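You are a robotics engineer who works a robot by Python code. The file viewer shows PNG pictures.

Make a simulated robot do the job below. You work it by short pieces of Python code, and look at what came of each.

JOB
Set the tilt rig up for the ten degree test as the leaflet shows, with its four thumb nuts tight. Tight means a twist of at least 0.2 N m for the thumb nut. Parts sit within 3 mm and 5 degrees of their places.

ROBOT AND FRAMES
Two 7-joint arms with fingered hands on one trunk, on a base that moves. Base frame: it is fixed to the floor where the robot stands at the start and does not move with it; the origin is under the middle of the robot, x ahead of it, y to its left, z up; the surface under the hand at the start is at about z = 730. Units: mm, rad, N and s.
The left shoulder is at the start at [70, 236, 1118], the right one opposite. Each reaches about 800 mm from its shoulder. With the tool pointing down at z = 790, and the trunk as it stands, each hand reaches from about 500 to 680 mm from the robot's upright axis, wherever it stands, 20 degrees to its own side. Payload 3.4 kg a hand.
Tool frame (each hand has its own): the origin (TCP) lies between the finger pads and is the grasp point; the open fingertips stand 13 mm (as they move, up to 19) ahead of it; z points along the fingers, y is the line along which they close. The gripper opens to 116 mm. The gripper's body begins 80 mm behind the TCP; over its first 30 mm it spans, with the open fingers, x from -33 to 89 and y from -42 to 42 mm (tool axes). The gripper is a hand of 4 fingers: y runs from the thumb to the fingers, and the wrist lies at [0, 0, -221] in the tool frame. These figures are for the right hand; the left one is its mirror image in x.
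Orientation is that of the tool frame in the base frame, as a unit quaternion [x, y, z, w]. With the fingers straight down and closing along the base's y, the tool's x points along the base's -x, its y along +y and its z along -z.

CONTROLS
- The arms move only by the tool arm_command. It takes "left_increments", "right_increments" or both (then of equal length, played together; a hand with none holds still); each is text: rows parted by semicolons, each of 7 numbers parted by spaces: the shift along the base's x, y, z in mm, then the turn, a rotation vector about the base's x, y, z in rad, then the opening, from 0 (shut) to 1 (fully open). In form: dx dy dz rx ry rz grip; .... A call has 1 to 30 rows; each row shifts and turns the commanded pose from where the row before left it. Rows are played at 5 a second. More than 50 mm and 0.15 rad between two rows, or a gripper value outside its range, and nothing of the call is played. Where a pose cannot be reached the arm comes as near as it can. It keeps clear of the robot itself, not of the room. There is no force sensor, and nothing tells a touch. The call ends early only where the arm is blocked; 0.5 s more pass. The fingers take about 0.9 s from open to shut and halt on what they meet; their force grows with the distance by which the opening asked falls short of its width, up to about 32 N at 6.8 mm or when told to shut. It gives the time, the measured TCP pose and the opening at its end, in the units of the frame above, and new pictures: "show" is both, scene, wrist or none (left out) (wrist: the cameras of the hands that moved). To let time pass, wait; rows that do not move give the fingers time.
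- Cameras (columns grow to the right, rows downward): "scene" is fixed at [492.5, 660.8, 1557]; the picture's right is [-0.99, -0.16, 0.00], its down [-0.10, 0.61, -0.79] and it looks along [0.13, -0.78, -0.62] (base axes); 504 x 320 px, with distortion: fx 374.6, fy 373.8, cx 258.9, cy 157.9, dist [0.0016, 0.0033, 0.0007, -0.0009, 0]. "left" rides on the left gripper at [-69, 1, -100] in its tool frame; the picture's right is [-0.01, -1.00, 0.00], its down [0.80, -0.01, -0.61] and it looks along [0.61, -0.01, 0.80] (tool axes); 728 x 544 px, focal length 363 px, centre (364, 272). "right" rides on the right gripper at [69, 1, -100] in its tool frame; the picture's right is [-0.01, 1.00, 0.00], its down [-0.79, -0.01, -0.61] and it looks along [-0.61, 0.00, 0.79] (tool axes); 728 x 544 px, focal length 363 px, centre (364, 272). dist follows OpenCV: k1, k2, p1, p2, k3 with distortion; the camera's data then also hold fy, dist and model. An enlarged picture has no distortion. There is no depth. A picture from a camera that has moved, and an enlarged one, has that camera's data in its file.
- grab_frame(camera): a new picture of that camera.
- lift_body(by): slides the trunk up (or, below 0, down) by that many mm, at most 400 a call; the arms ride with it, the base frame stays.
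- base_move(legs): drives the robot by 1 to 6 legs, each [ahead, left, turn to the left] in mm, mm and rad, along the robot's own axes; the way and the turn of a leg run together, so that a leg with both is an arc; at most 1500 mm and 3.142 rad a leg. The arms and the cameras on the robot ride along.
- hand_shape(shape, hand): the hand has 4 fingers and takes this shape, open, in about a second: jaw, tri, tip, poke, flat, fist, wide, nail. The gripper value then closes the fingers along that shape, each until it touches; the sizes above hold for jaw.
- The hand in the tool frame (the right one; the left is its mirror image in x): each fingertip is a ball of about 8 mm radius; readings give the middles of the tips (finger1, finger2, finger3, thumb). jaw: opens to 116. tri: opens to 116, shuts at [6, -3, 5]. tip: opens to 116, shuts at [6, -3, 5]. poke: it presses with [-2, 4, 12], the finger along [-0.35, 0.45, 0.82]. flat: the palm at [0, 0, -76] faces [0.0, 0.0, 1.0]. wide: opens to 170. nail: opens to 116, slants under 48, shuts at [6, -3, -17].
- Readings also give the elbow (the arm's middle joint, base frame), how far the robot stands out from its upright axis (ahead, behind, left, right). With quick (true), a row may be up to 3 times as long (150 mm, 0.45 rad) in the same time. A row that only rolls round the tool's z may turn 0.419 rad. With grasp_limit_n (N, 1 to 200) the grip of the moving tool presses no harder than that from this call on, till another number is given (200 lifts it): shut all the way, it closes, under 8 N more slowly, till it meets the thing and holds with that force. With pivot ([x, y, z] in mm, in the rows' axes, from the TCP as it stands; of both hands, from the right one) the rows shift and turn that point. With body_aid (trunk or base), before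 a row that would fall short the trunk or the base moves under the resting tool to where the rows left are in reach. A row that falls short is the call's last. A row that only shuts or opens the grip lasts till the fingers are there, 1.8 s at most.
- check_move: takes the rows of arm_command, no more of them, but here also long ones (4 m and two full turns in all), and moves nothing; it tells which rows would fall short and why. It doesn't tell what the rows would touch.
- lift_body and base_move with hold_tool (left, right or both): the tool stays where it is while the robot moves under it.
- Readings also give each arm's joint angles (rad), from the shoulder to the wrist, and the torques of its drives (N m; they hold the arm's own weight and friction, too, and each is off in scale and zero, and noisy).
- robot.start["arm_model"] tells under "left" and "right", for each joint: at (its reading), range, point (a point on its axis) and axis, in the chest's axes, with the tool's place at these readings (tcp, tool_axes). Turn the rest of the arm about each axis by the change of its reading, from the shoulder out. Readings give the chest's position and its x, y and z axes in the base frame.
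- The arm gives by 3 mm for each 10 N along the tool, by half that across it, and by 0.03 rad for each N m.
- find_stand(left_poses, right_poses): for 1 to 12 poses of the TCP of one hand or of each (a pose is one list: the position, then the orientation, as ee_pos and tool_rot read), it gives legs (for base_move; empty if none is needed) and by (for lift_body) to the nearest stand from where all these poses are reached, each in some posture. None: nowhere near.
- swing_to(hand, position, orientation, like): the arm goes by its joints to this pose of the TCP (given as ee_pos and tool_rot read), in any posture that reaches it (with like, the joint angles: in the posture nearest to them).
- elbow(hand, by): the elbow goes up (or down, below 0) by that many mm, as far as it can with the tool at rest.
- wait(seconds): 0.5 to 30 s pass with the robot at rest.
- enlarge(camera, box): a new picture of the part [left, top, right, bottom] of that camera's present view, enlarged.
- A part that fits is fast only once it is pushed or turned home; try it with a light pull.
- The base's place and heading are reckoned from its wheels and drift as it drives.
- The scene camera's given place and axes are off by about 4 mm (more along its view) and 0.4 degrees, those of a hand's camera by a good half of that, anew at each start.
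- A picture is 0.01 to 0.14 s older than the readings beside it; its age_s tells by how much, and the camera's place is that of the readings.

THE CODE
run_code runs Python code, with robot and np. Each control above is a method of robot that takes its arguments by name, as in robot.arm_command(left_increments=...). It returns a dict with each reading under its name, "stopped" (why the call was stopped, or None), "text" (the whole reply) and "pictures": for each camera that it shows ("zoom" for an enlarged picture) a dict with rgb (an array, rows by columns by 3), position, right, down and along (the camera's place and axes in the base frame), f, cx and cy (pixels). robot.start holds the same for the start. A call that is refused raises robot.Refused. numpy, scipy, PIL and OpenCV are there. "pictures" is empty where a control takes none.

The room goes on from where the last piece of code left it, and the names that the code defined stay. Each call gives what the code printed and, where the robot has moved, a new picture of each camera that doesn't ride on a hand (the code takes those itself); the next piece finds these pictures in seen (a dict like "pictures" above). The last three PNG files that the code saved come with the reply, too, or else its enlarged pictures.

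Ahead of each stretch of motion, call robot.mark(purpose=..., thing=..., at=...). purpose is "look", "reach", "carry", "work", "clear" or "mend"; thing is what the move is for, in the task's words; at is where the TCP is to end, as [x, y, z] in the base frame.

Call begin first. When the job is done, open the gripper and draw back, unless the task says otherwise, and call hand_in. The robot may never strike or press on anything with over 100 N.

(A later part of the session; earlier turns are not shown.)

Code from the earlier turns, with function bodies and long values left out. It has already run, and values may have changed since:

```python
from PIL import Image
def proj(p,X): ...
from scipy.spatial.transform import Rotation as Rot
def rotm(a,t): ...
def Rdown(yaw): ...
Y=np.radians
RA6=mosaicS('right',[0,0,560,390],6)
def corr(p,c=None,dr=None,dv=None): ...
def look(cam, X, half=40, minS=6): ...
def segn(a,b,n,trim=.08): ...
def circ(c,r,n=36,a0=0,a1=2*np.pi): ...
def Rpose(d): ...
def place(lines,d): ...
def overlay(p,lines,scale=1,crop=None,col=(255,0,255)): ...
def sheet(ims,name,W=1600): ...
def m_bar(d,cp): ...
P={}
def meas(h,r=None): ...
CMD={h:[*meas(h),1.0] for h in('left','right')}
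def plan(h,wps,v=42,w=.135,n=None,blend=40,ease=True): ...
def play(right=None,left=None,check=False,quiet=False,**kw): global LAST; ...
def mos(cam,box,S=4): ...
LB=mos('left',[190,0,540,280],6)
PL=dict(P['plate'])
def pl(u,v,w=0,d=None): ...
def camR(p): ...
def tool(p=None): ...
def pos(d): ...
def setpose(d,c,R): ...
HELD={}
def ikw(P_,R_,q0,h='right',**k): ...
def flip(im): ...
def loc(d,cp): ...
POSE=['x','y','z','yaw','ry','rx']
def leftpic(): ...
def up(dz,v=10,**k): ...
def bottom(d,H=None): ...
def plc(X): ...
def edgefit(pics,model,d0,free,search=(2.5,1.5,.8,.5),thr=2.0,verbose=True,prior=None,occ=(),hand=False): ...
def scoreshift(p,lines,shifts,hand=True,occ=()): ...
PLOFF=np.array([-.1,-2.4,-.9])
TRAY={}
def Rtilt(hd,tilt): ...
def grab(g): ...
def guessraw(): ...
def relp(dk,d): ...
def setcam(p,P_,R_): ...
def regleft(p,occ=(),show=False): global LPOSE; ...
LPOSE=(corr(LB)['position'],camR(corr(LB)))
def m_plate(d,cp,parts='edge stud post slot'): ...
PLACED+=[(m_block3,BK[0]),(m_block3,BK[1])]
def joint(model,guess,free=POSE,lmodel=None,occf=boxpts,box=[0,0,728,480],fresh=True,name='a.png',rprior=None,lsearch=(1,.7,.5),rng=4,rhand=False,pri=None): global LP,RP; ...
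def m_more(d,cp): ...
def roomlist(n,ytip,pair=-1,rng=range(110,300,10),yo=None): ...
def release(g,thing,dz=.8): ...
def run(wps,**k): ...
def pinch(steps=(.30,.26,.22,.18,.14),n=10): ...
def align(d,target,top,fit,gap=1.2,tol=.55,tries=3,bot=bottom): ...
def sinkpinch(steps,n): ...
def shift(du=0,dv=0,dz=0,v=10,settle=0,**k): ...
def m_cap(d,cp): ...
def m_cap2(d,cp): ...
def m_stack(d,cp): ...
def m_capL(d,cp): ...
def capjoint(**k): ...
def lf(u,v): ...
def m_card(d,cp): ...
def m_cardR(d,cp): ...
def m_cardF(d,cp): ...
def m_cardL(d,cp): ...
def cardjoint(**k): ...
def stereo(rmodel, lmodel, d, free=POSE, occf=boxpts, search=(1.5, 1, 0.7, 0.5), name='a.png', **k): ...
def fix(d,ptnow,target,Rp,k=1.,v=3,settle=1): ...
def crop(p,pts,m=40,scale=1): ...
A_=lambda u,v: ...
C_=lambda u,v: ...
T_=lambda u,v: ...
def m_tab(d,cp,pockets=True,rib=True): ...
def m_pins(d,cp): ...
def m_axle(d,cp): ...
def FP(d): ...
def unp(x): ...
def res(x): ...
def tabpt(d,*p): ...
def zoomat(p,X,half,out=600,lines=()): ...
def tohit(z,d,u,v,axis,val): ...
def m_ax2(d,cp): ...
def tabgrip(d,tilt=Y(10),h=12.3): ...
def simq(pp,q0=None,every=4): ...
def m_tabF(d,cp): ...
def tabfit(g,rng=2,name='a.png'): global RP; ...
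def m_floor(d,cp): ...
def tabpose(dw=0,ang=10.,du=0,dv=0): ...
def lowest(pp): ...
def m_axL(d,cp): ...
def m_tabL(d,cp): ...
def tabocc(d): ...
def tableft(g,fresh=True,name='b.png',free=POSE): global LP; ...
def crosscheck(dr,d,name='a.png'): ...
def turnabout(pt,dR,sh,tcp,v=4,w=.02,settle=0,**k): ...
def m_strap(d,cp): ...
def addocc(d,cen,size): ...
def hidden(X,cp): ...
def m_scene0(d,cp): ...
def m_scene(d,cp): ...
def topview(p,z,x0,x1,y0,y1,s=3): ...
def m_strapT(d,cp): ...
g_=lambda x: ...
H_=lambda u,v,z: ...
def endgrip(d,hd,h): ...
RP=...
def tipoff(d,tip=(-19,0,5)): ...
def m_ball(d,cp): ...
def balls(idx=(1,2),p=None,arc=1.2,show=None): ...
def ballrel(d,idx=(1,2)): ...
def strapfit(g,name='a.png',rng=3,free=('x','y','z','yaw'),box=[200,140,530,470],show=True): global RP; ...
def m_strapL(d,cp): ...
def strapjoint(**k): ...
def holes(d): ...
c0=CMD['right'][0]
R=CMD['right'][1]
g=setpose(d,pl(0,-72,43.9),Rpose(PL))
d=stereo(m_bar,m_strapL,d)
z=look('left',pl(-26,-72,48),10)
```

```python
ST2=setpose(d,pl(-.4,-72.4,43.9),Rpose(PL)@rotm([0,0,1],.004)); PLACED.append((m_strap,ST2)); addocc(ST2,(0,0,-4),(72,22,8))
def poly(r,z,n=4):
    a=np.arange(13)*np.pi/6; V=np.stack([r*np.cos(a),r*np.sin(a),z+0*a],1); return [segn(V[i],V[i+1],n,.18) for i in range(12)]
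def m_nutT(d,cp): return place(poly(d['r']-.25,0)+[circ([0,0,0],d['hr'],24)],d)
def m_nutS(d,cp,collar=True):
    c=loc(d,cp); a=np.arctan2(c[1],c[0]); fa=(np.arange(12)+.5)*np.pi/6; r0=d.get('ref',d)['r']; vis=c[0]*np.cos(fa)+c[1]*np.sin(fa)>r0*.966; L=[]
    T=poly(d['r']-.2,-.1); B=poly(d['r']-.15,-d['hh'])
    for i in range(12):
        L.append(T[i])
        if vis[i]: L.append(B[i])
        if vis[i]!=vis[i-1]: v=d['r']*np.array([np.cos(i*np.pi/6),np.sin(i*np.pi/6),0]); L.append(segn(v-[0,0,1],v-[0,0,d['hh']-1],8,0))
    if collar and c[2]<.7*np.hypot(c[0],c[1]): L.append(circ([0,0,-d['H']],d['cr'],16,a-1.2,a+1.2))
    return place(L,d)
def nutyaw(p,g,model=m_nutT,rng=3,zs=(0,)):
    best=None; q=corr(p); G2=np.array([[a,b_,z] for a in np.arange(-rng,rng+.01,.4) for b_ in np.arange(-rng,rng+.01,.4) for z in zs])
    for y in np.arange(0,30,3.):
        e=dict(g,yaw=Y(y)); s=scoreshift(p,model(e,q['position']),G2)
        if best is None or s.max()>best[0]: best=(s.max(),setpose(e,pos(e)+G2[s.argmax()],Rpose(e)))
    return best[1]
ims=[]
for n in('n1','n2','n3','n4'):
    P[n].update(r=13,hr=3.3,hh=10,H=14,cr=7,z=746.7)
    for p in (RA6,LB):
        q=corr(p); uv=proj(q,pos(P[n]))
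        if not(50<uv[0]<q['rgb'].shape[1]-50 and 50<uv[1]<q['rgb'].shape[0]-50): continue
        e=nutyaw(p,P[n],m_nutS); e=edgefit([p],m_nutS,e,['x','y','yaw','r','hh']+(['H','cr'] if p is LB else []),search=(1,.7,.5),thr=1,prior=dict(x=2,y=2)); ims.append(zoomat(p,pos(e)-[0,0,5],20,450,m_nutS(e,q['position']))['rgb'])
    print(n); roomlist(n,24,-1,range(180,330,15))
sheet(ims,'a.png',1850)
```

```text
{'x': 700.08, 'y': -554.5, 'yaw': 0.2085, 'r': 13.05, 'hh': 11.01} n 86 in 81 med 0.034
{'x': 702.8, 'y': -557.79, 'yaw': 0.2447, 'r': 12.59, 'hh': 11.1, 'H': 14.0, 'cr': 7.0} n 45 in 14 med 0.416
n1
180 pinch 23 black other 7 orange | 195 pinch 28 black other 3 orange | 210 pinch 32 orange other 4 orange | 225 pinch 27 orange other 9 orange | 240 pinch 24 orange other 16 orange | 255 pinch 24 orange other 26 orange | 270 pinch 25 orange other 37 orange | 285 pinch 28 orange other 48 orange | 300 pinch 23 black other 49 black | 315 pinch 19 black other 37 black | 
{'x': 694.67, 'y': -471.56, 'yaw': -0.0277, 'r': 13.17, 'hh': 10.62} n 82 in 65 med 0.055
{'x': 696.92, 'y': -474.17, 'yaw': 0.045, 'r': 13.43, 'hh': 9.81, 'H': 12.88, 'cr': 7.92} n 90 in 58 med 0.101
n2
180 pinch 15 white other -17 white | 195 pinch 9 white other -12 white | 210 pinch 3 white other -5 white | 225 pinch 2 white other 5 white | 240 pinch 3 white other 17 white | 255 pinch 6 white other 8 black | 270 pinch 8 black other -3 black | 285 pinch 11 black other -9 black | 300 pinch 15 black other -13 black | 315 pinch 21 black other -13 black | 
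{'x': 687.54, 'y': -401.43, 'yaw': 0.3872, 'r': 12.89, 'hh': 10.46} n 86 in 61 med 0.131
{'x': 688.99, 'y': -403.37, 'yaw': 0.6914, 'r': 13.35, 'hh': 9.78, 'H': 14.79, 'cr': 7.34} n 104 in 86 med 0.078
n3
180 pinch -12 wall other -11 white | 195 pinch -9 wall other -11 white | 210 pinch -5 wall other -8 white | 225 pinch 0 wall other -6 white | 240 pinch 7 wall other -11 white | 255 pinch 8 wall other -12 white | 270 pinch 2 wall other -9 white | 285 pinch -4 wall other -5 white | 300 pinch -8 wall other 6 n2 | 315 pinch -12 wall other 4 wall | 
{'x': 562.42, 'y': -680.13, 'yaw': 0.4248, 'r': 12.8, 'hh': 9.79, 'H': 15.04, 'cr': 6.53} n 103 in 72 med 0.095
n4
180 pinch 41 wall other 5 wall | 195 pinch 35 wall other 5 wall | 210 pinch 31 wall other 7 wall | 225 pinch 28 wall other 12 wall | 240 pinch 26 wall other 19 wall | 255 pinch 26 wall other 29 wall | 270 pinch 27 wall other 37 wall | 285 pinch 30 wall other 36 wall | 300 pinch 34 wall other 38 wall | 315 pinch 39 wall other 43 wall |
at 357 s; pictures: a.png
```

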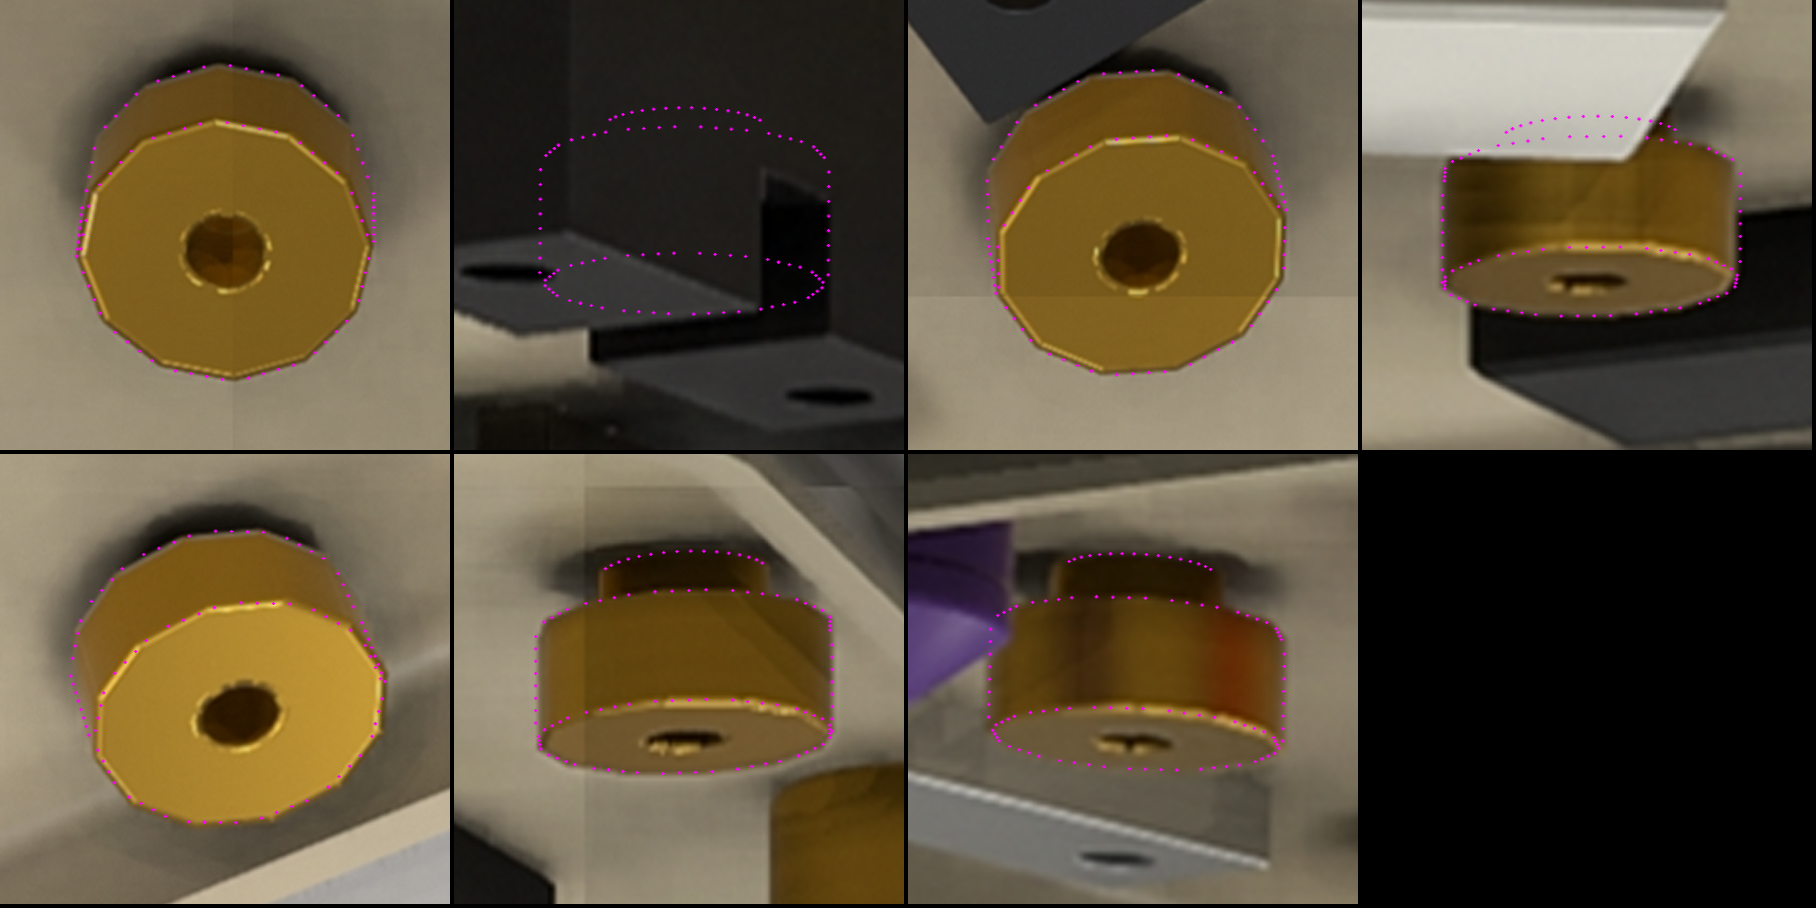

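```python
for n in('n1','n2','n3','n4'): P[n].update(H=14.8,cr=7.3,z=747.5)
P['n1'].update(yaw=.2085,x=700.1,y=-554.5); NT=Y(-20); FT=np.array([-17.9,0.1,5.3])
def nutgrip(c,hd,tilt=None): 
    R=Rtilt(hd,NT if tilt is None else tilt); return np.array(c,float)-R@FT,R
s=P['n1']; hd=Y(266.9); hov,Rs=nutgrip(pos(s)+[0,0,16],hd); c0=CMD['right'][0]
robot.mark(purpose='reach',thing='thumb nut',at=list(map(float,hov-[0,0,20])))
w1=[(c0+[3,0,50],None,.4),(np.array([540,-290,862.]),Rtilt(Y(262),Y(-10)),1.)]; w2=[(hov+[-15,25,50],Rs,.4),(hov,Rs,.34)]
if play(plan('right',w1+w2),check=True):
    play(plan('right',w1,blend=30)); LAST=robot.hand_shape(shape='jaw',hand='right'); CMD['right'][2]=1.
    run(w2)
def nutfit(g,rng=5,name='a.png',free=('x','y','z','yaw'),search=True,show=True):
    global RP
    RP=mos('right',[230,170,490,400],5)
    if search: g=nutyaw(RP,g,m_nutT,rng)
    d=edgefit([RP],m_nutT,g,list(free),search=(1,.7,.5),thr=1,hand=True,prior=dict(rx=.05,ry=.05)); p_,R_=tool()
    h=np.arctan2(R_[1,0],R_[0,0]); print('top from pinch (across, along, down)',Rdown(h).T@tipoff(d,FT),'flat off %.1f'%((np.degrees(d['yaw']-h))%30-15),LAST['right_fingertips'][1:3])
    if show: sheet([overlay(RP,m_nutT(d,corr(RP)['position']),.8)],name)
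    return d
N=nutfit(s)
```

```text
17 rows: every row is in reach
right 
r t 358.9 pos [ 540.3 -290.6  862.2] err [ 0.3 -0.6  0.2] rot err [ 1.23 -1.02 -0.99] hd 261.9 gap 116.0 q [ 1.32  0.46 -1.35  1.49  1.38 -1.82 -1.31] chest [  94.8 -504.5 1118.2] 
10 rows: every row is in reach
right 
r t 362.9 pos [ 701.5 -570.   773.7] err [ 2.11 -0.51 -0.9 ] rot err [-0.47  2.07  0.64] hd 267.0 gap 38.9 q [ 1.14  1.13 -1.42  1.54  1.26 -1.64 -1.98] chest [  94.3 -505.2 1119.5] 
{'x': 701.96, 'y': -557.46, 'z': 750.86, 'yaw': 0.2013} n 72 in 58 med 0.043
top from pinch (across, along, down) [ 0.3   1.7  11.82] flat off -0.3 [[-18.8, 28.1, 5.2], [-19.2, -27.6, 3.5]]
at 363 s; pictures: scene, a.png
```

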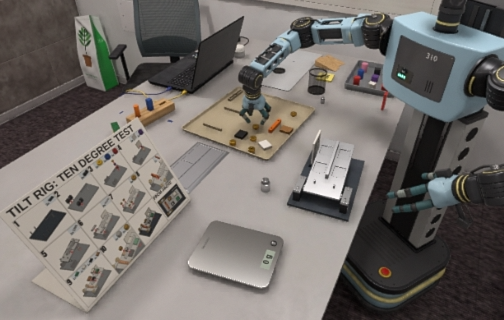

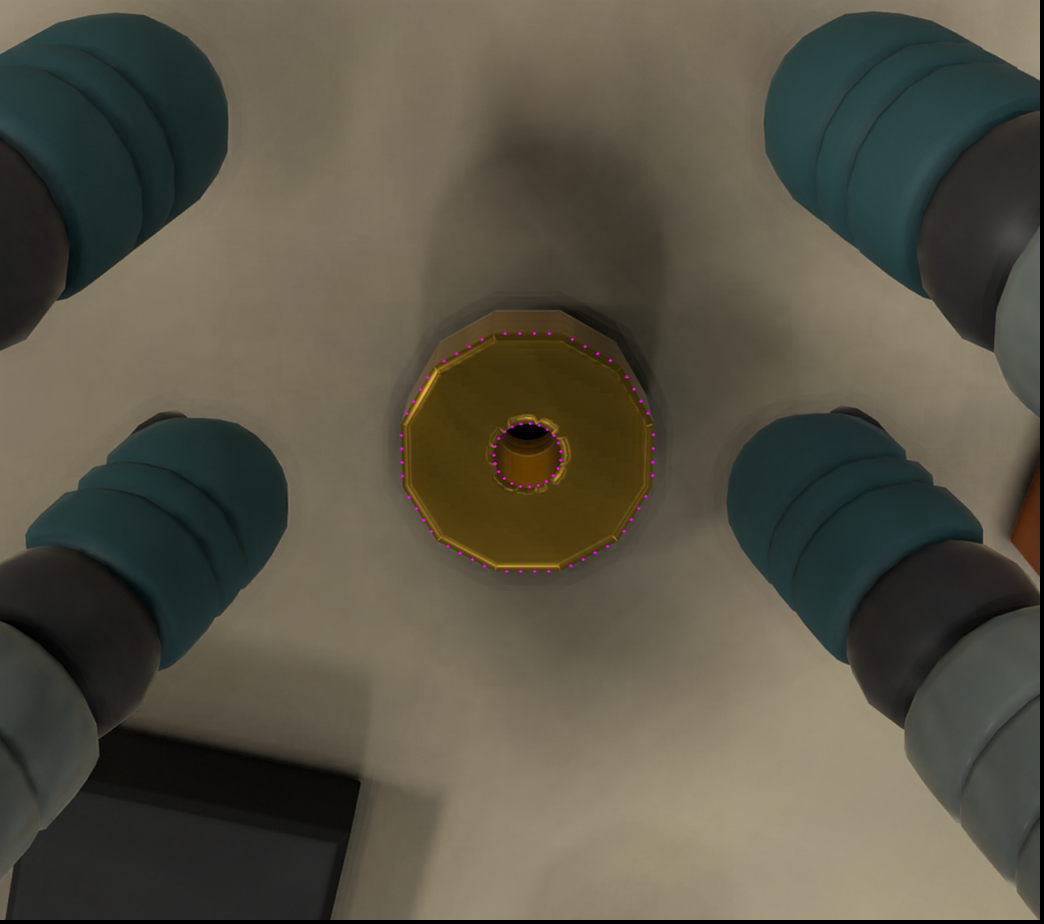

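```python
q=corr(RP); k=(747.3-q['position'][2])/(N['z']-q['position'][2]); g=setpose(N,q['position']+k*(pos(N)-q['position']),Rpose(N)); g['r']*=k; g['hr']*=k
N=edgefit([RP],m_nutT,g,['x','y','yaw','r','hr'],search=(.6,.4),thr=1,hand=True)
e=tipoff(N,FT)-[0,0,4.2]; print(e); c0=CMD['right'][0]
play(plan('right',[(c0+[e[0],e[1],e[2]+9],None,.32),(c0+e,None,.30)],v=9,blend=4)); N=nutfit(N,3,free=('x','y','yaw'))
```

```text
{'x': 702.05, 'y': -556.25, 'yaw': 0.1986, 'r': 13.35, 'hr': 3.42} n 72 in 69 med 0.017
[ -1.62   1.   -19.59]
r t 364.1 pos [ 698.9 -568.6  755.5] err [ 1.13 -0.1   0.48] rot err [-0.65  4.61 -1.29] hd 266.9 gap 33.9 q [ 1.11  1.1  -1.44  1.51  1.24 -1.6  -1.97] chest [  94.4 -505.1 1119.5] 
{'x': 702.14, 'y': -555.4, 'yaw': 0.215} n 72 in 61 med 0.108
top from pinch (across, along, down) [ 1.89 -1.1  -2.71] flat off 0.4 [[-18.9, 25.3, 3.8], [-19.8, -24.8, 4.9]]
at 364 s; pictures: scene, a.png
```

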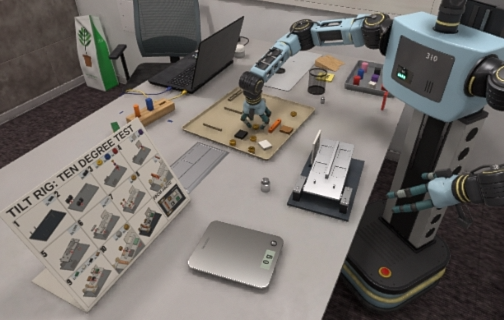

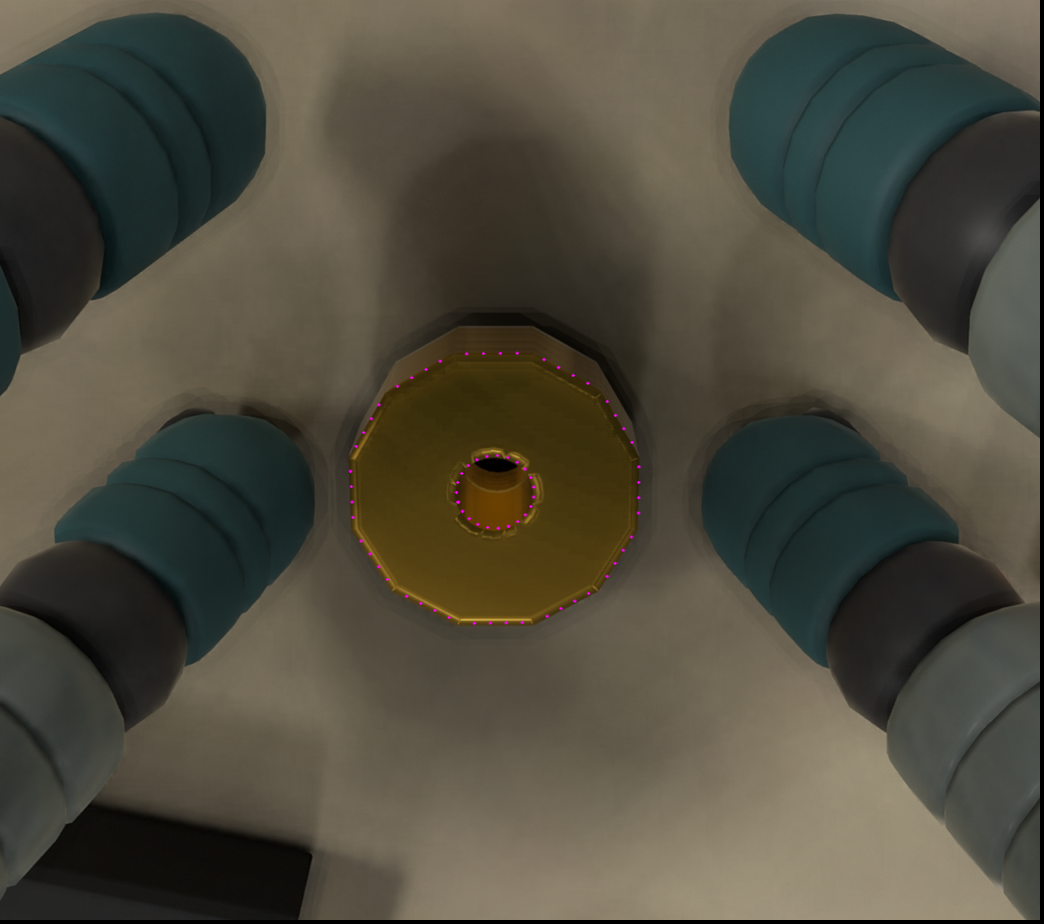

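```python
H3=Rdown(hd); c0=CMD['right'][0]+H3@[2.0,-1.,1.6]; R=CMD['right'][1]
play([[c0,R,x] for x in(.30,.30,.26,.22,.18,.14,.12)],grasp_limit_n=8)
N=nutfit(N,2,free=('x','y','z','yaw'),name='b.png'); grab(N)
robot.mark(purpose='carry',thing='thumb nut',at=list(map(float,nutgrip(pl(-26,-72,62),Y(357))[0])))
up(10,v=4); N=nutfit(guessraw(),2,free=POSE); print(N['rx'],N['ry'])
```

```text
r t 375.6 pos [ 698.9 -570.4  753. ] err [ 0.24  0.15 -0.42] rot err [3.74 3.35 0.37] hd 267.0 gap 19.7 q [ 1.1   1.11 -1.44  1.51  1.24 -1.59 -1.97] chest [  94.3 -505.1 1119.5] 
{'x': 699.59, 'y': -555.44, 'z': 747.34, 'yaw': 0.2648} n 48 in 36 med 0.104
top from pinch (across, along, down) [-0.53  0.6  -4.83] flat off 3.1 [[-18.5, 18.0, 4.6], [-18.5, -17.3, 4.0]]
r t 376.7 pos [ 699.2 -571.   761.9] err [ 0.54 -0.45 -1.52] rot err [3.74 3.35 0.37] hd 267.0 gap 19.7 q [ 1.11  1.13 -1.43  1.53  1.25 -1.62 -1.97] chest [  94.4 -505.1 1119.5] 
{'x': 700.05, 'y': -556.48, 'z': 755.07, 'yaw': 0.2479, 'ry': 0.0063, 'rx': -0.0154} n 47 in 34 med 0.056
top from pinch (across, along, down) [-0.35  0.67 -5.25] flat off 2.3 [[-18.5, 18.0, 4.6], [-18.5, -17.3, 4.0]]
-0.015362215817741555 0.006298739577102407
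at 377 s; pictures: scene, b.png, a.png
```

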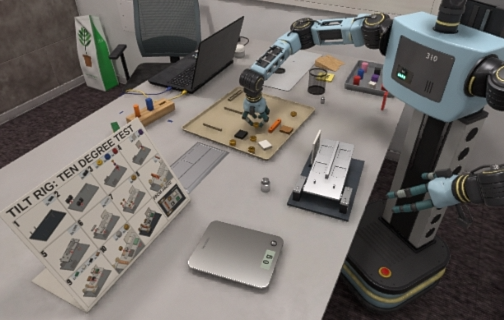

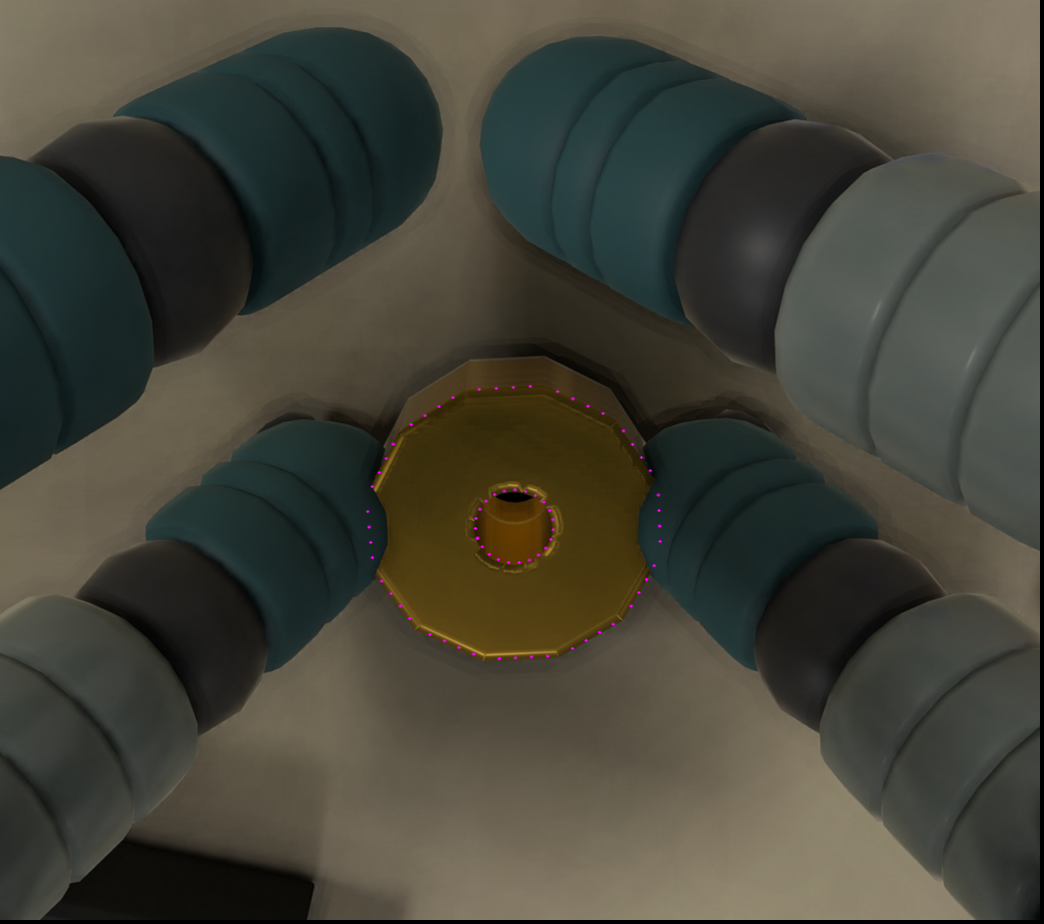

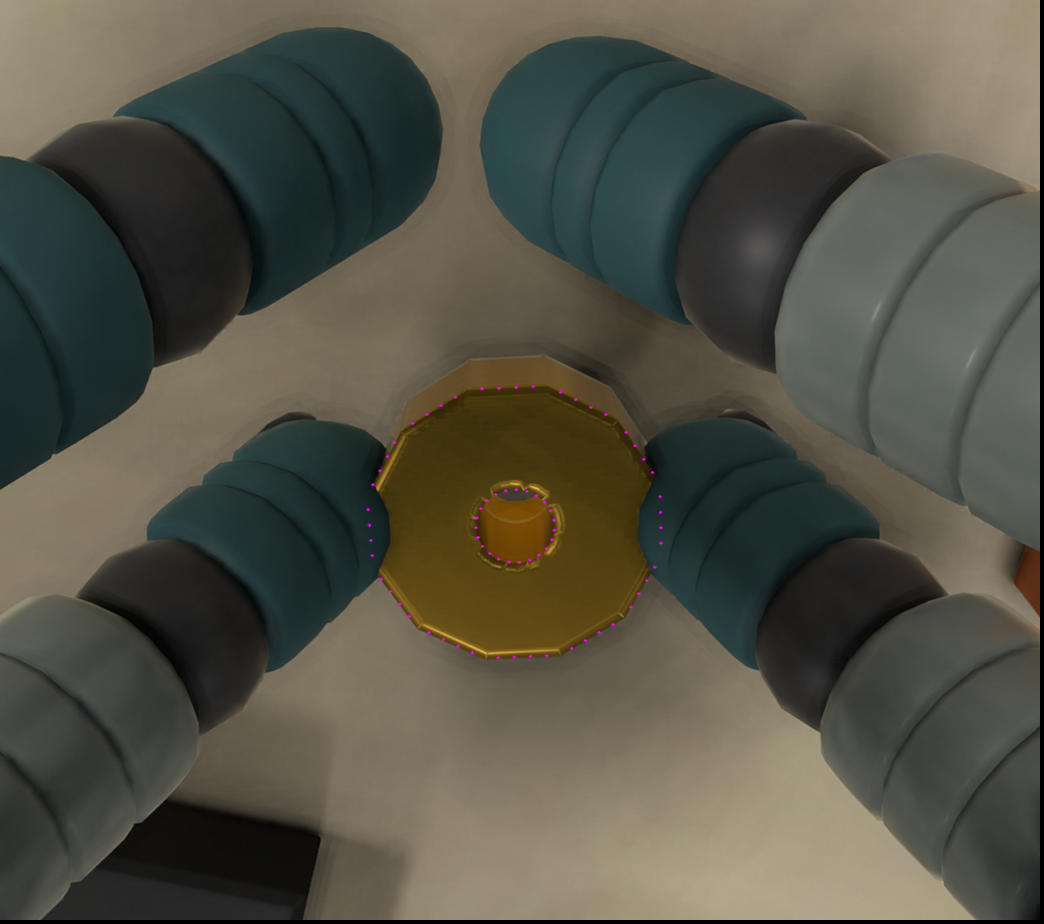

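```python
grab(setpose(N,pos(N),rotm([0,0,1],N['yaw']))); TRAY.pop('n1'); print(HELD['t'])
def strokeposes(c,h0,h1,n,tilt=None,g=.12,dz=0,t=None):
    out=[]
    for k in range(1,n+1):
        R=Rtilt(h0+(h1-h0)*k/n,NT if tilt is None else tilt); out.append([np.array(c)+[0,0,dz*k/n]-R@(FT if t is None else t),R,g])
    return out
c0=CMD['right'][0]
for u,v in((-26,-72),(26,-72),(-26,72),(26,72)):
    c=pl(u,v,63); h0=Y(350); c1,R1=nutgrip(c,h0)
    pp=plan('right',[(c0+[-10,20,70],),(c1+[60,-30,60],Rtilt(Y(330),NT)),(c1,R1)]); q=np.array(LAST['right_joint angles'])
    for p_,R_,_ in pp: q,e=ikw(p_,R_,q)
    print(u,v,'start',q,round(e,3)); simq(strokeposes(c,h0,Y(20),33),q,every=8)
```

```text
[-16.44   0.78   0.25]
-26 -72 start [ 1.34 -0.26 -1.63  1.14  1.1  -1.7  -2.44] 0.0
0 [ 373. -151.  816.] hd 340 [ 1.32 -0.29 -1.61  1.06  1.11 -1.74 -2.32] 0.000
8 [ 357. -161.  816.] hd 260 [ 1.38 -0.37 -1.65  0.63  1.59 -1.75 -1.19] 0.085
16 [ 344. -146.  816.] hd 180 [ 1.31 -0.05 -1.51  1.1   1.64 -1.42  0.23] 0.000
24 [ 357. -131.  816.] hd 100 [ 1.33  0.12 -1.6   1.54  1.19 -1.18  1.98] 0.000
32 [ 373. -141.  816.] hd 20 [ 0.74 -0.28 -1.03  1.35  0.17 -1.89  2.97] 0.000
26 -72 start [ 1.32 -0.1  -1.64  1.47  1.1  -1.77 -2.29] 0.0
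0 [ 363. -202.  816.] hd 340 [ 1.3  -0.12 -1.61  1.41  1.12 -1.82 -2.15] 0.000
8 [ 346. -212.  816.] hd 260 [ 1.14 -0.17 -1.33  1.12  1.23 -1.95 -1.02] 0.000
16 [ 334. -197.  816.] hd 180 [ 0.89  0.04 -1.06  1.45  1.15 -1.76  0.31] 0.000
24 [ 346. -182.  816.] hd 100 [ 0.65  0.08 -1.    1.8   0.6  -1.69  1.7 ] 0.000
32 [ 363. -192.  816.] hd 20 [ 0.32 -0.36 -0.84  1.64 -0.35 -1.98  2.64] 0.000
-26 72 start [ 1.35  0.05 -1.58  1.19  1.06 -1.62 -2.69] 0.0
0 [ 515. -180.  816.] hd 340 [ 1.34  0.01 -1.56  1.11  1.07 -1.67 -2.56] 0.000
8 [ 498. -189.  816.] hd 260 [ 1.34 -0.33 -1.34  0.31  1.19 -1.8  -1.65] 0.000
16 [ 485. -175.  816.] hd 180 [ 1.35 -0.36  0.06  0.06  0.16 -1.65 -0.54] 0.084
24 [ 498. -160.  816.] hd 100 [ 1.41 -0.37 -2.54  0.06  2.71 -1.27  0.84] 0.292
32 [ 514. -169.  816.] hd 20 [ 1.41 -0.37 -2.54  0.06  2.36 -1.28  2.36] 0.359
26 72 start [ 1.33  0.24 -1.58  1.51  1.05 -1.68 -2.57] 0.0
0 [ 504. -231.  816.] hd 340 [ 1.32  0.2  -1.56  1.45  1.07 -1.73 -2.43] 0.000
8 [ 488. -240.  816.] hd 260 [ 1.21  0.06 -1.3   1.05  1.22 -1.93 -1.33] 0.000
16 [ 475. -226.  816.] hd 180 [ 1.    0.24 -0.99  1.27  1.26 -1.77 -0.01] 0.000
24 [ 487. -211.  816.] hd 100 [ 0.75  0.36 -0.87  1.7   0.86 -1.57  1.45] 0.000
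32 [ 504. -220.  816.] hd 20 [ 0.67  0.1  -0.84  1.67  0.25 -1.9   2.75] 0.000
at 377 s; pictures: none, as the robot has not moved
```

```python
c0=CMD['right'][0]
run([(c0+[-5,10,50],),(np.array([640,-420,850.]),Rtilt(Y(290),NT))],v=38)
before={h:meas(h) for h in('left','right')}; b0=dict(LAST); lp0=corr(dict(robot.grab_frame(camera='left')['pictures']['left'],cam='left'))
hb=.681; a_=Y(78.5)-hb
LAST=robot.base_move(legs=[[float(65*np.cos(a_)),float(65*np.sin(a_)),0.]],hold_tool='left'); print(LAST['text'][:1500])
for h in('left','right'):
    p_,R_=meas(h); print(h,p_-before[h][0],Rot.from_matrix(R_@before[h][1].T).as_rotvec())
```

```text
7 rows: every row is in reach
right 
r t 379.0 pos [ 640.5 -420.   847.9] err [ 0.5  0.  -2.1] rot err [0.97 0.45 4.59] hd 290.3 gap 19.7 q [ 1.3   0.8  -1.41  1.64  1.24 -1.87 -2.  ] chest [  94.3 -504.7 1117.8] 
clock: 381.2
left_ee_pos: [209.3, -71.7, 911.9]
left_tool_rot: [0.838, -0.356, 0.38, 0.162]
left_finger_gap: 115.8
left_shape: jaw
left_fingertips: [[-19.6, 65.3, 4.6], [19.2, 66.2, 5.3], [19.6, -66.1, 5.3], [-19.2, -66.8, 5.9]]
left_joint angles: [1.072, 1.824, -1.353, 2.325, -0.789, 0.937, 0.19]
left_joint torques: [3.08, 3.5, 5.0, -0.14, 0.51, 0.02, 0.08]
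left_elbow: [-190.1, -27.2, 1143.1]
right_ee_pos: [651.8, -357.4, 848.0]
right_tool_rot: [0.808, -0.563, 0.142, 0.099]
right_finger_gap: 19.7
right_shape: jaw
right_fingertips: [[18.8, 7.4, 0.5], [-18.5, 18.0, 4.6], [-18.5, -17.3, 4.0], [19.1, -12.0, 1.8]]
right_joint angles: [1.304, 0.805, -1.41, 1.642, 1.239, -1.869, -2.002]
right_joint torques: [11.11, 0.38, 6.23, 0.81, -0.13, -0.21, 0.04]
right_elbow: [579.5, -588.4, 1068.5]
trunk travel left (down, up): [-626.0, 314.0]
robot x, y, heading: [106.4, -442.4, 0.688]
stands out: [556.0, 263.0, 573.0, 483.0]
chest position: [104.5, -442.4, 1119.2]
chest axes: [[0.7714, 0.6363, -0.0019], [-0.6363, 0.7714, -0.0002], [0.0014, 0.0014, 1.0]]
left [-2.4 -0.5 -1.1] [0. 0. 0.]
right [11.3 62.6  0.1] [0. 0. 0.]
at 381 s; pictures: scene
```

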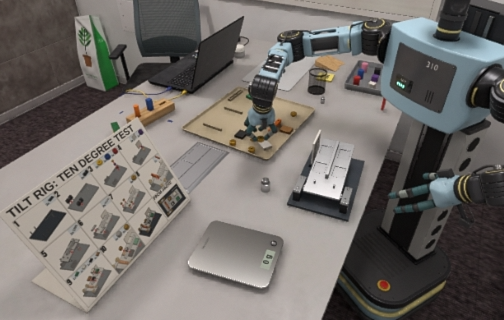

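```python
print(b0['robot x, y, heading'])
for h in('left','right'):
    p_,R_=meas(h); dR=Rot.from_matrix(R_@before[h][1].T); print(h,dR.as_rotvec()*1e3); CMD[h]=[CMD[h][0]+p_-before[h][0],rotm([0,0,1],dR.as_rotvec()[2])@CMD[h][1],CMD[h][2]]
LP=leftpic(); q=corr(LP); old=LPOSE
print('reading change',q['position']-lp0['position'],Rot.from_matrix(camR(q)@camR(lp0).T).as_rotvec()*1e3)
LPOSE=(old[0]+q['position']-lp0['position'],camR(q)@camR(lp0).T@old[1])
regleft(LP); regleft(LP,show=True)
print('true change',LPOSE[0]-old[0],Rot.from_matrix(LPOSE[1]@old[1].T).as_rotvec()*1e3)
sheet([flip(overlay(LP,m_scene(PL,corr(LP)['position']),.8))],'b.png',2000)
```

```text
[94.9, -504.5, 0.681]
left [1.95 2.05 2.82]
right [0. 0. 0.]
reading change [-3.1 -0.3  0.2] [ 0.64 -0.68  2.84]
{'x': 424.69, 'y': -185.65, 'z': 742.34, 'yaw': -1.7713, 'ry': 0.0, 'rx': -0.0} n 1311 in 984 med 0.110
left cam [123.36  14.72 925.81]
true change [-3.47 -0.99 -0.48] [ 0.12 -0.86  4.3 ]
at 381 s; pictures: b.png
```

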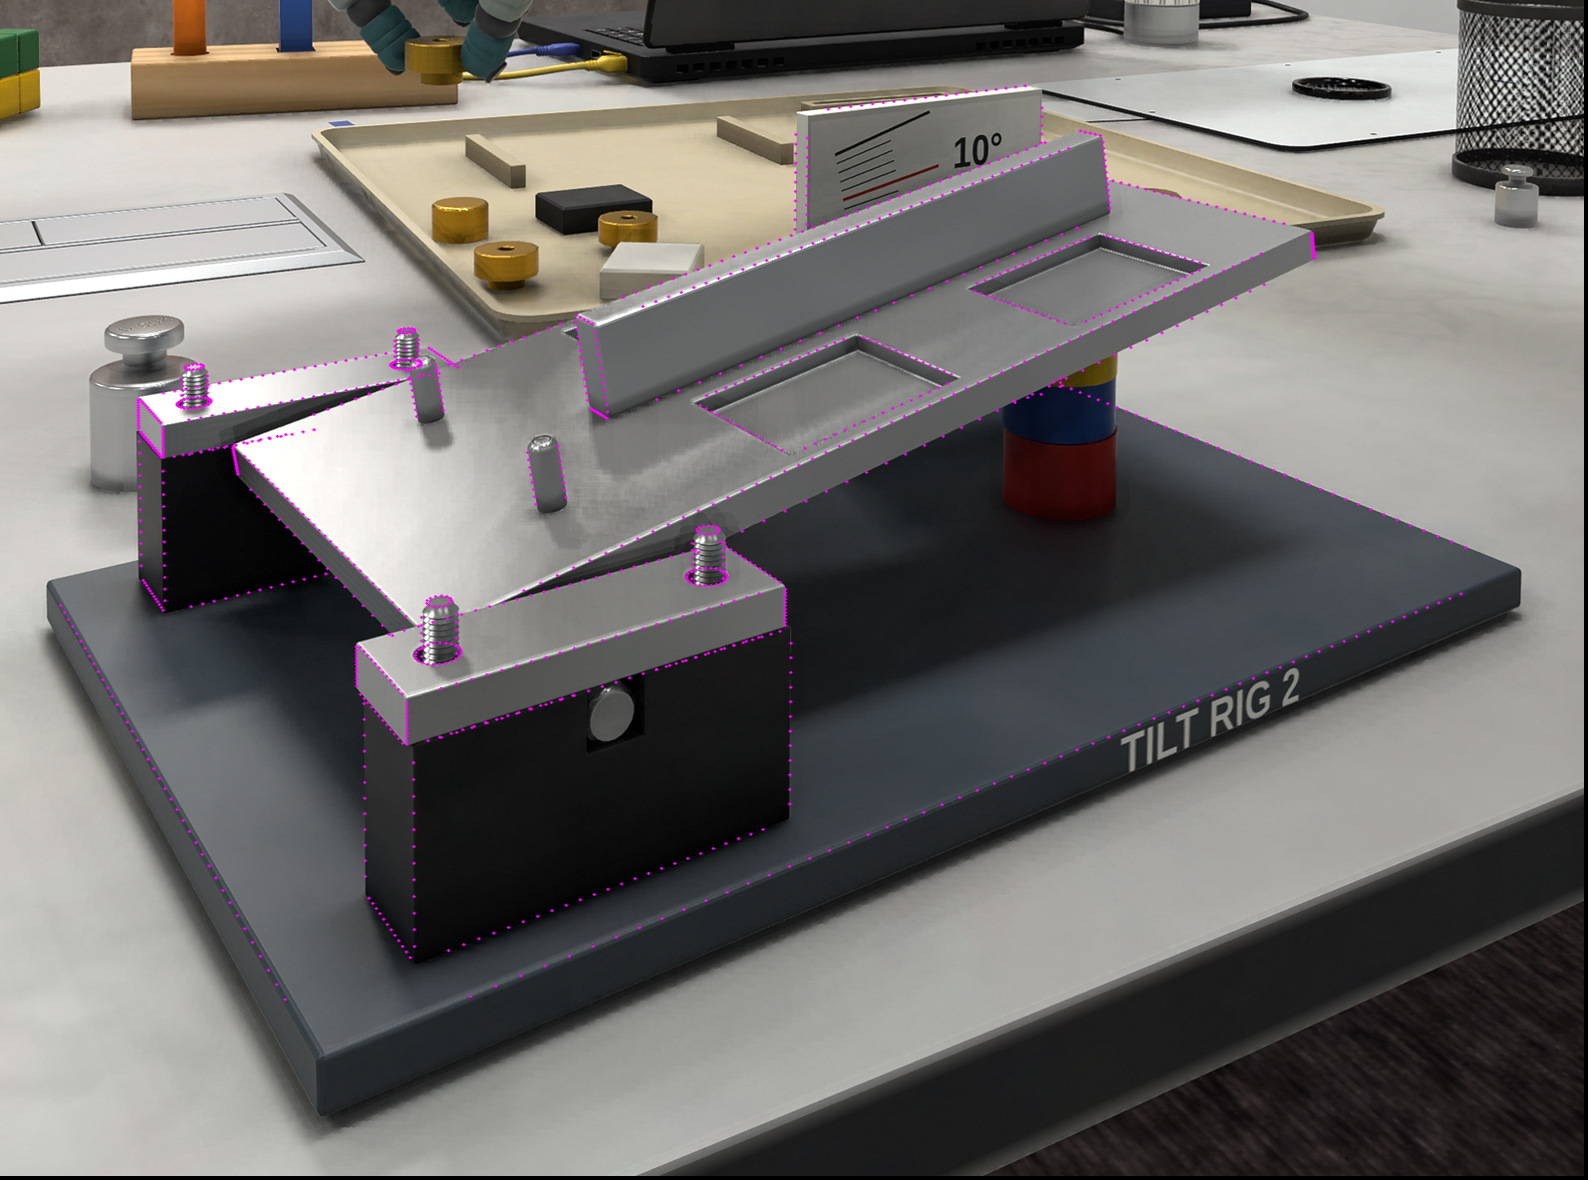

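```python
SU=(-26,-72); h0=Y(358); R1=Rtilt(h0,NT); c1=pl(*SU,52.4+14.8+3.5)-R1@HELD['t']+PLOFF*[1,.5,0]
robot.mark(purpose='carry',thing='thumb nut',at=list(map(float,c1-[0,0,5])))
wps=[(np.array([470,-200,858.]),Rtilt(Y(330),NT)),(c1+[0,0,25],R1),(c1,R1)]
pp=plan('right',wps,v=38); st=strokeposes(pl(*SU,63),h0,Y(45),22)
q=simq(pp); simq(st,q); print(play(st[::1] and pp[2::3]+st,check=True))
if play(pp,check=True): play(pp)
def nutocc(d): return place([np.vstack([circ([0,0,z],d['r']+1.,16) for z in(1.,-d['hh']-1.)]+[circ([0,0,-d['H']-1],d['cr']+1,12)])],d)[0]
def nutjoint(**k):
    d=joint(m_nutT,guessraw(),free=POSE,rprior=dict(rx=.03,ry=.03),lmodel=m_nutS,occf=nutocc,rng=1.5,box=[0,0,728,500],**k)
    d=stereo(m_nutT,m_nutS,d,occf=nutocc); print('bottom',plc(bottom(d))); return d
d=nutjoint()
```

```text
0 [ 638. -346.  851.] hd 293 [ 1.31  0.78 -1.41  1.65  1.24 -1.87 -2.01] 0.000
4 [ 528. -250.  855.] hd 317 [ 1.33  0.45 -1.47  1.72  1.2  -1.91 -2.04] 0.000
8 [ 416. -170.  850.] hd 346 [ 1.36  0.09 -1.56  1.65  1.14 -1.85 -2.25] 0.000
11 [ 375. -147.  819.] hd 358 [ 1.32 -0.03 -1.64  1.59  1.07 -1.76 -2.37] 0.000
0 [ 374. -150.  816.] hd 344 [ 1.29 -0.07 -1.61  1.5   1.1  -1.82 -2.18] 0.000
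4 [ 364. -160.  816.] hd 287 [ 1.17 -0.14 -1.42  1.24  1.19 -1.97 -1.39] 0.000
8 [ 350. -157.  816.] hd 230 [ 1.03 -0.06 -1.19  1.27  1.23 -1.93 -0.5 ] 0.000
12 [ 344. -144.  816.] hd 173 [ 0.83  0.08 -1.02  1.56  1.11 -1.76  0.44] 0.000
16 [ 353. -132.  816.] hd 116 [ 0.64  0.13 -0.97  1.82  0.72 -1.69  1.42] 0.000
20 [ 367. -133.  816.] hd 59 [ 0.52 -0.02 -0.99  1.85  0.22 -1.87  2.32] 0.000
21 [ 370. -135.  816.] hd 45 [ 0.5  -0.08 -0.99  1.81  0.1  -1.93  2.51] 0.000
26 rows: every row is in reach
right 
True
12 rows: every row is in reach
right 
r t 384.1 pos [ 373.2 -148.2  814. ] err [-1.4  -1.4  -4.89] rot err [-1.02  1.36  6.29] hd 358.4 gap 19.7 q [ 1.44 -0.04 -1.74  1.61  1.19 -1.67 -2.32] chest [ 104.2 -440.8 1116.5] 
{'x': 358.17, 'y': -148.49, 'z': 809.04, 'yaw': 1.8603, 'ry': -0.004, 'rx': -0.0128} n 63 in 53 med 0.049
{'x': 356.37, 'y': -147.34, 'z': 809.56, 'yaw': 1.8589, 'ry': -0.0119, 'rx': -0.0115} n 252 in 165 med 0.081
 shift [-1.8   1.15  0.52] pose [-23.95 -74.59  67.23] [488.62 -11.94 -11.5 ] in tool [-17.33   0.76   0.94]
{'x': 356.56, 'y': -147.45, 'z': 809.59, 'yaw': 1.8568, 'ry': -0.0182, 'rx': -0.038} n 149 in 118 med 0.073
 stereo [-23.87 -74.38  67.26] [486.51 -18.19 -38.  ]
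bottom [-24.37 -74.01  52.47]
at 384 s; pictures: scene, a.png
```

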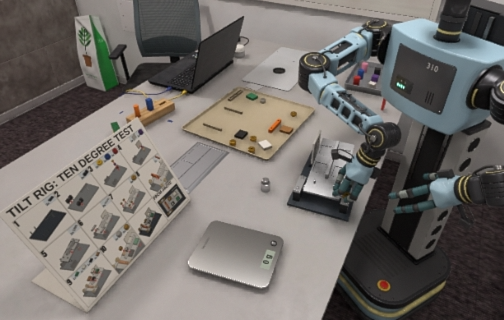

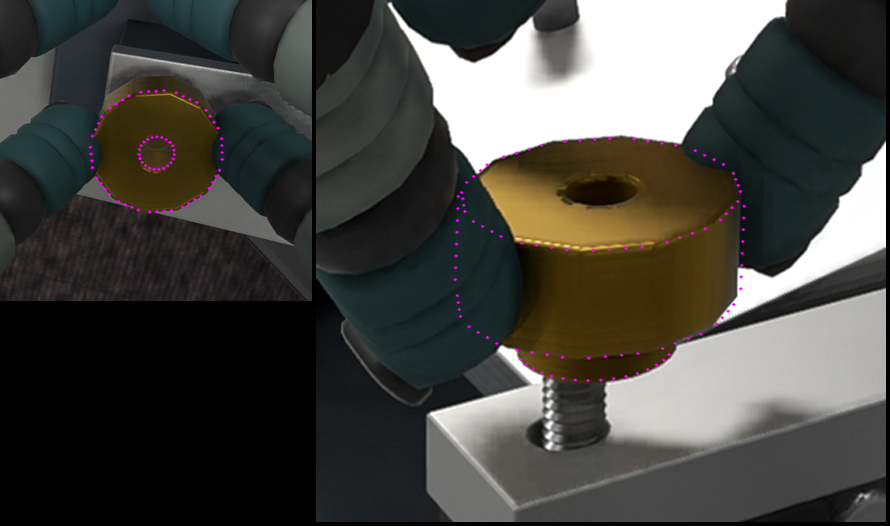

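```python
ROFF=np.array([-1.8,1.15,.5])
G3=np.array([[a,b_,c_] for a in np.arange(-3,3.01,.5) for b_ in np.arange(-3,3.01,.5) for c_ in np.arange(-2.25,2.3,.75)])
def regright(p,occ=(),show=False):
    p.pop('dv',None); q=corr(p); setcam(p,q['position']+ROFF,camR(q))
    s=G3[(scoreshift(p,m_scene(PL,corr(p)['position']),G3,occ=occ)-.15*(G3**2).sum(1)).argmax()]
    q=corr(p); setcam(p,q['position']-s,camR(q))
    for srch in((1,.7),(.6,.5)):
        e=edgefit([p],m_scene,PL,POSE,search=srch,thr=1,prior=dict(x=1.5,y=1.5,z=1.5,yaw=.004,rx=.003,ry=.003),verbose=show,occ=list(occ),hand=True)
        T=Rpose(PL)@Rpose(e).T; q=corr(p); setcam(p,pos(PL)+T@(q['position']-pos(e)),T@camR(q))
    return p['dv']
print(regright(RP,[nutocc(d)],True)); cr=corr(RP)['position']
mm=lambda e,cp: m_nutT(e,cp) if np.linalg.norm(cp-cr)<1 else m_nutS(e,cp)
d2=edgefit([RP,LP],mm,dict(d,r=13.1),POSE+['r','hr','hh','H','cr'],thr=1,search=(1,.7,.5,.4),hand=True); print(plc(pos(d2)),plc(bottom(d2)))
sheet([overlay(RP,m_scene(PL,cr)+m_nutT(d2,cr),.6),flip(overlay(LP,m_nutS(d2,corr(LP)['position']),2,60))],'a.png',2000)
```

```text
{'x': 424.79, 'y': -185.58, 'z': 742.84, 'yaw': -1.7718, 'ry': 0.0012, 'rx': -0.0036} n 196 in 160 med 0.050
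{'x': 424.65, 'y': -185.65, 'z': 742.42, 'yaw': -1.7711, 'ry': 0.0006, 'rx': -0.0008} n 196 in 183 med 0.048
[-2.61  1.54 -1.02 -0.   -0.    0.  ]
{'x': 356.5, 'y': -147.37, 'z': 809.72, 'yaw': 1.8636, 'ry': -0.0043, 'rx': -0.0433, 'r': 13.0, 'hr': 3.47, 'hh': 10.16, 'H': 14.97, 'cr': 7.48} n 112 in 103 med 0.042
[-23.94 -74.46  67.39] [-24.3  -73.92  52.44]
at 384 s; pictures: a.png
```

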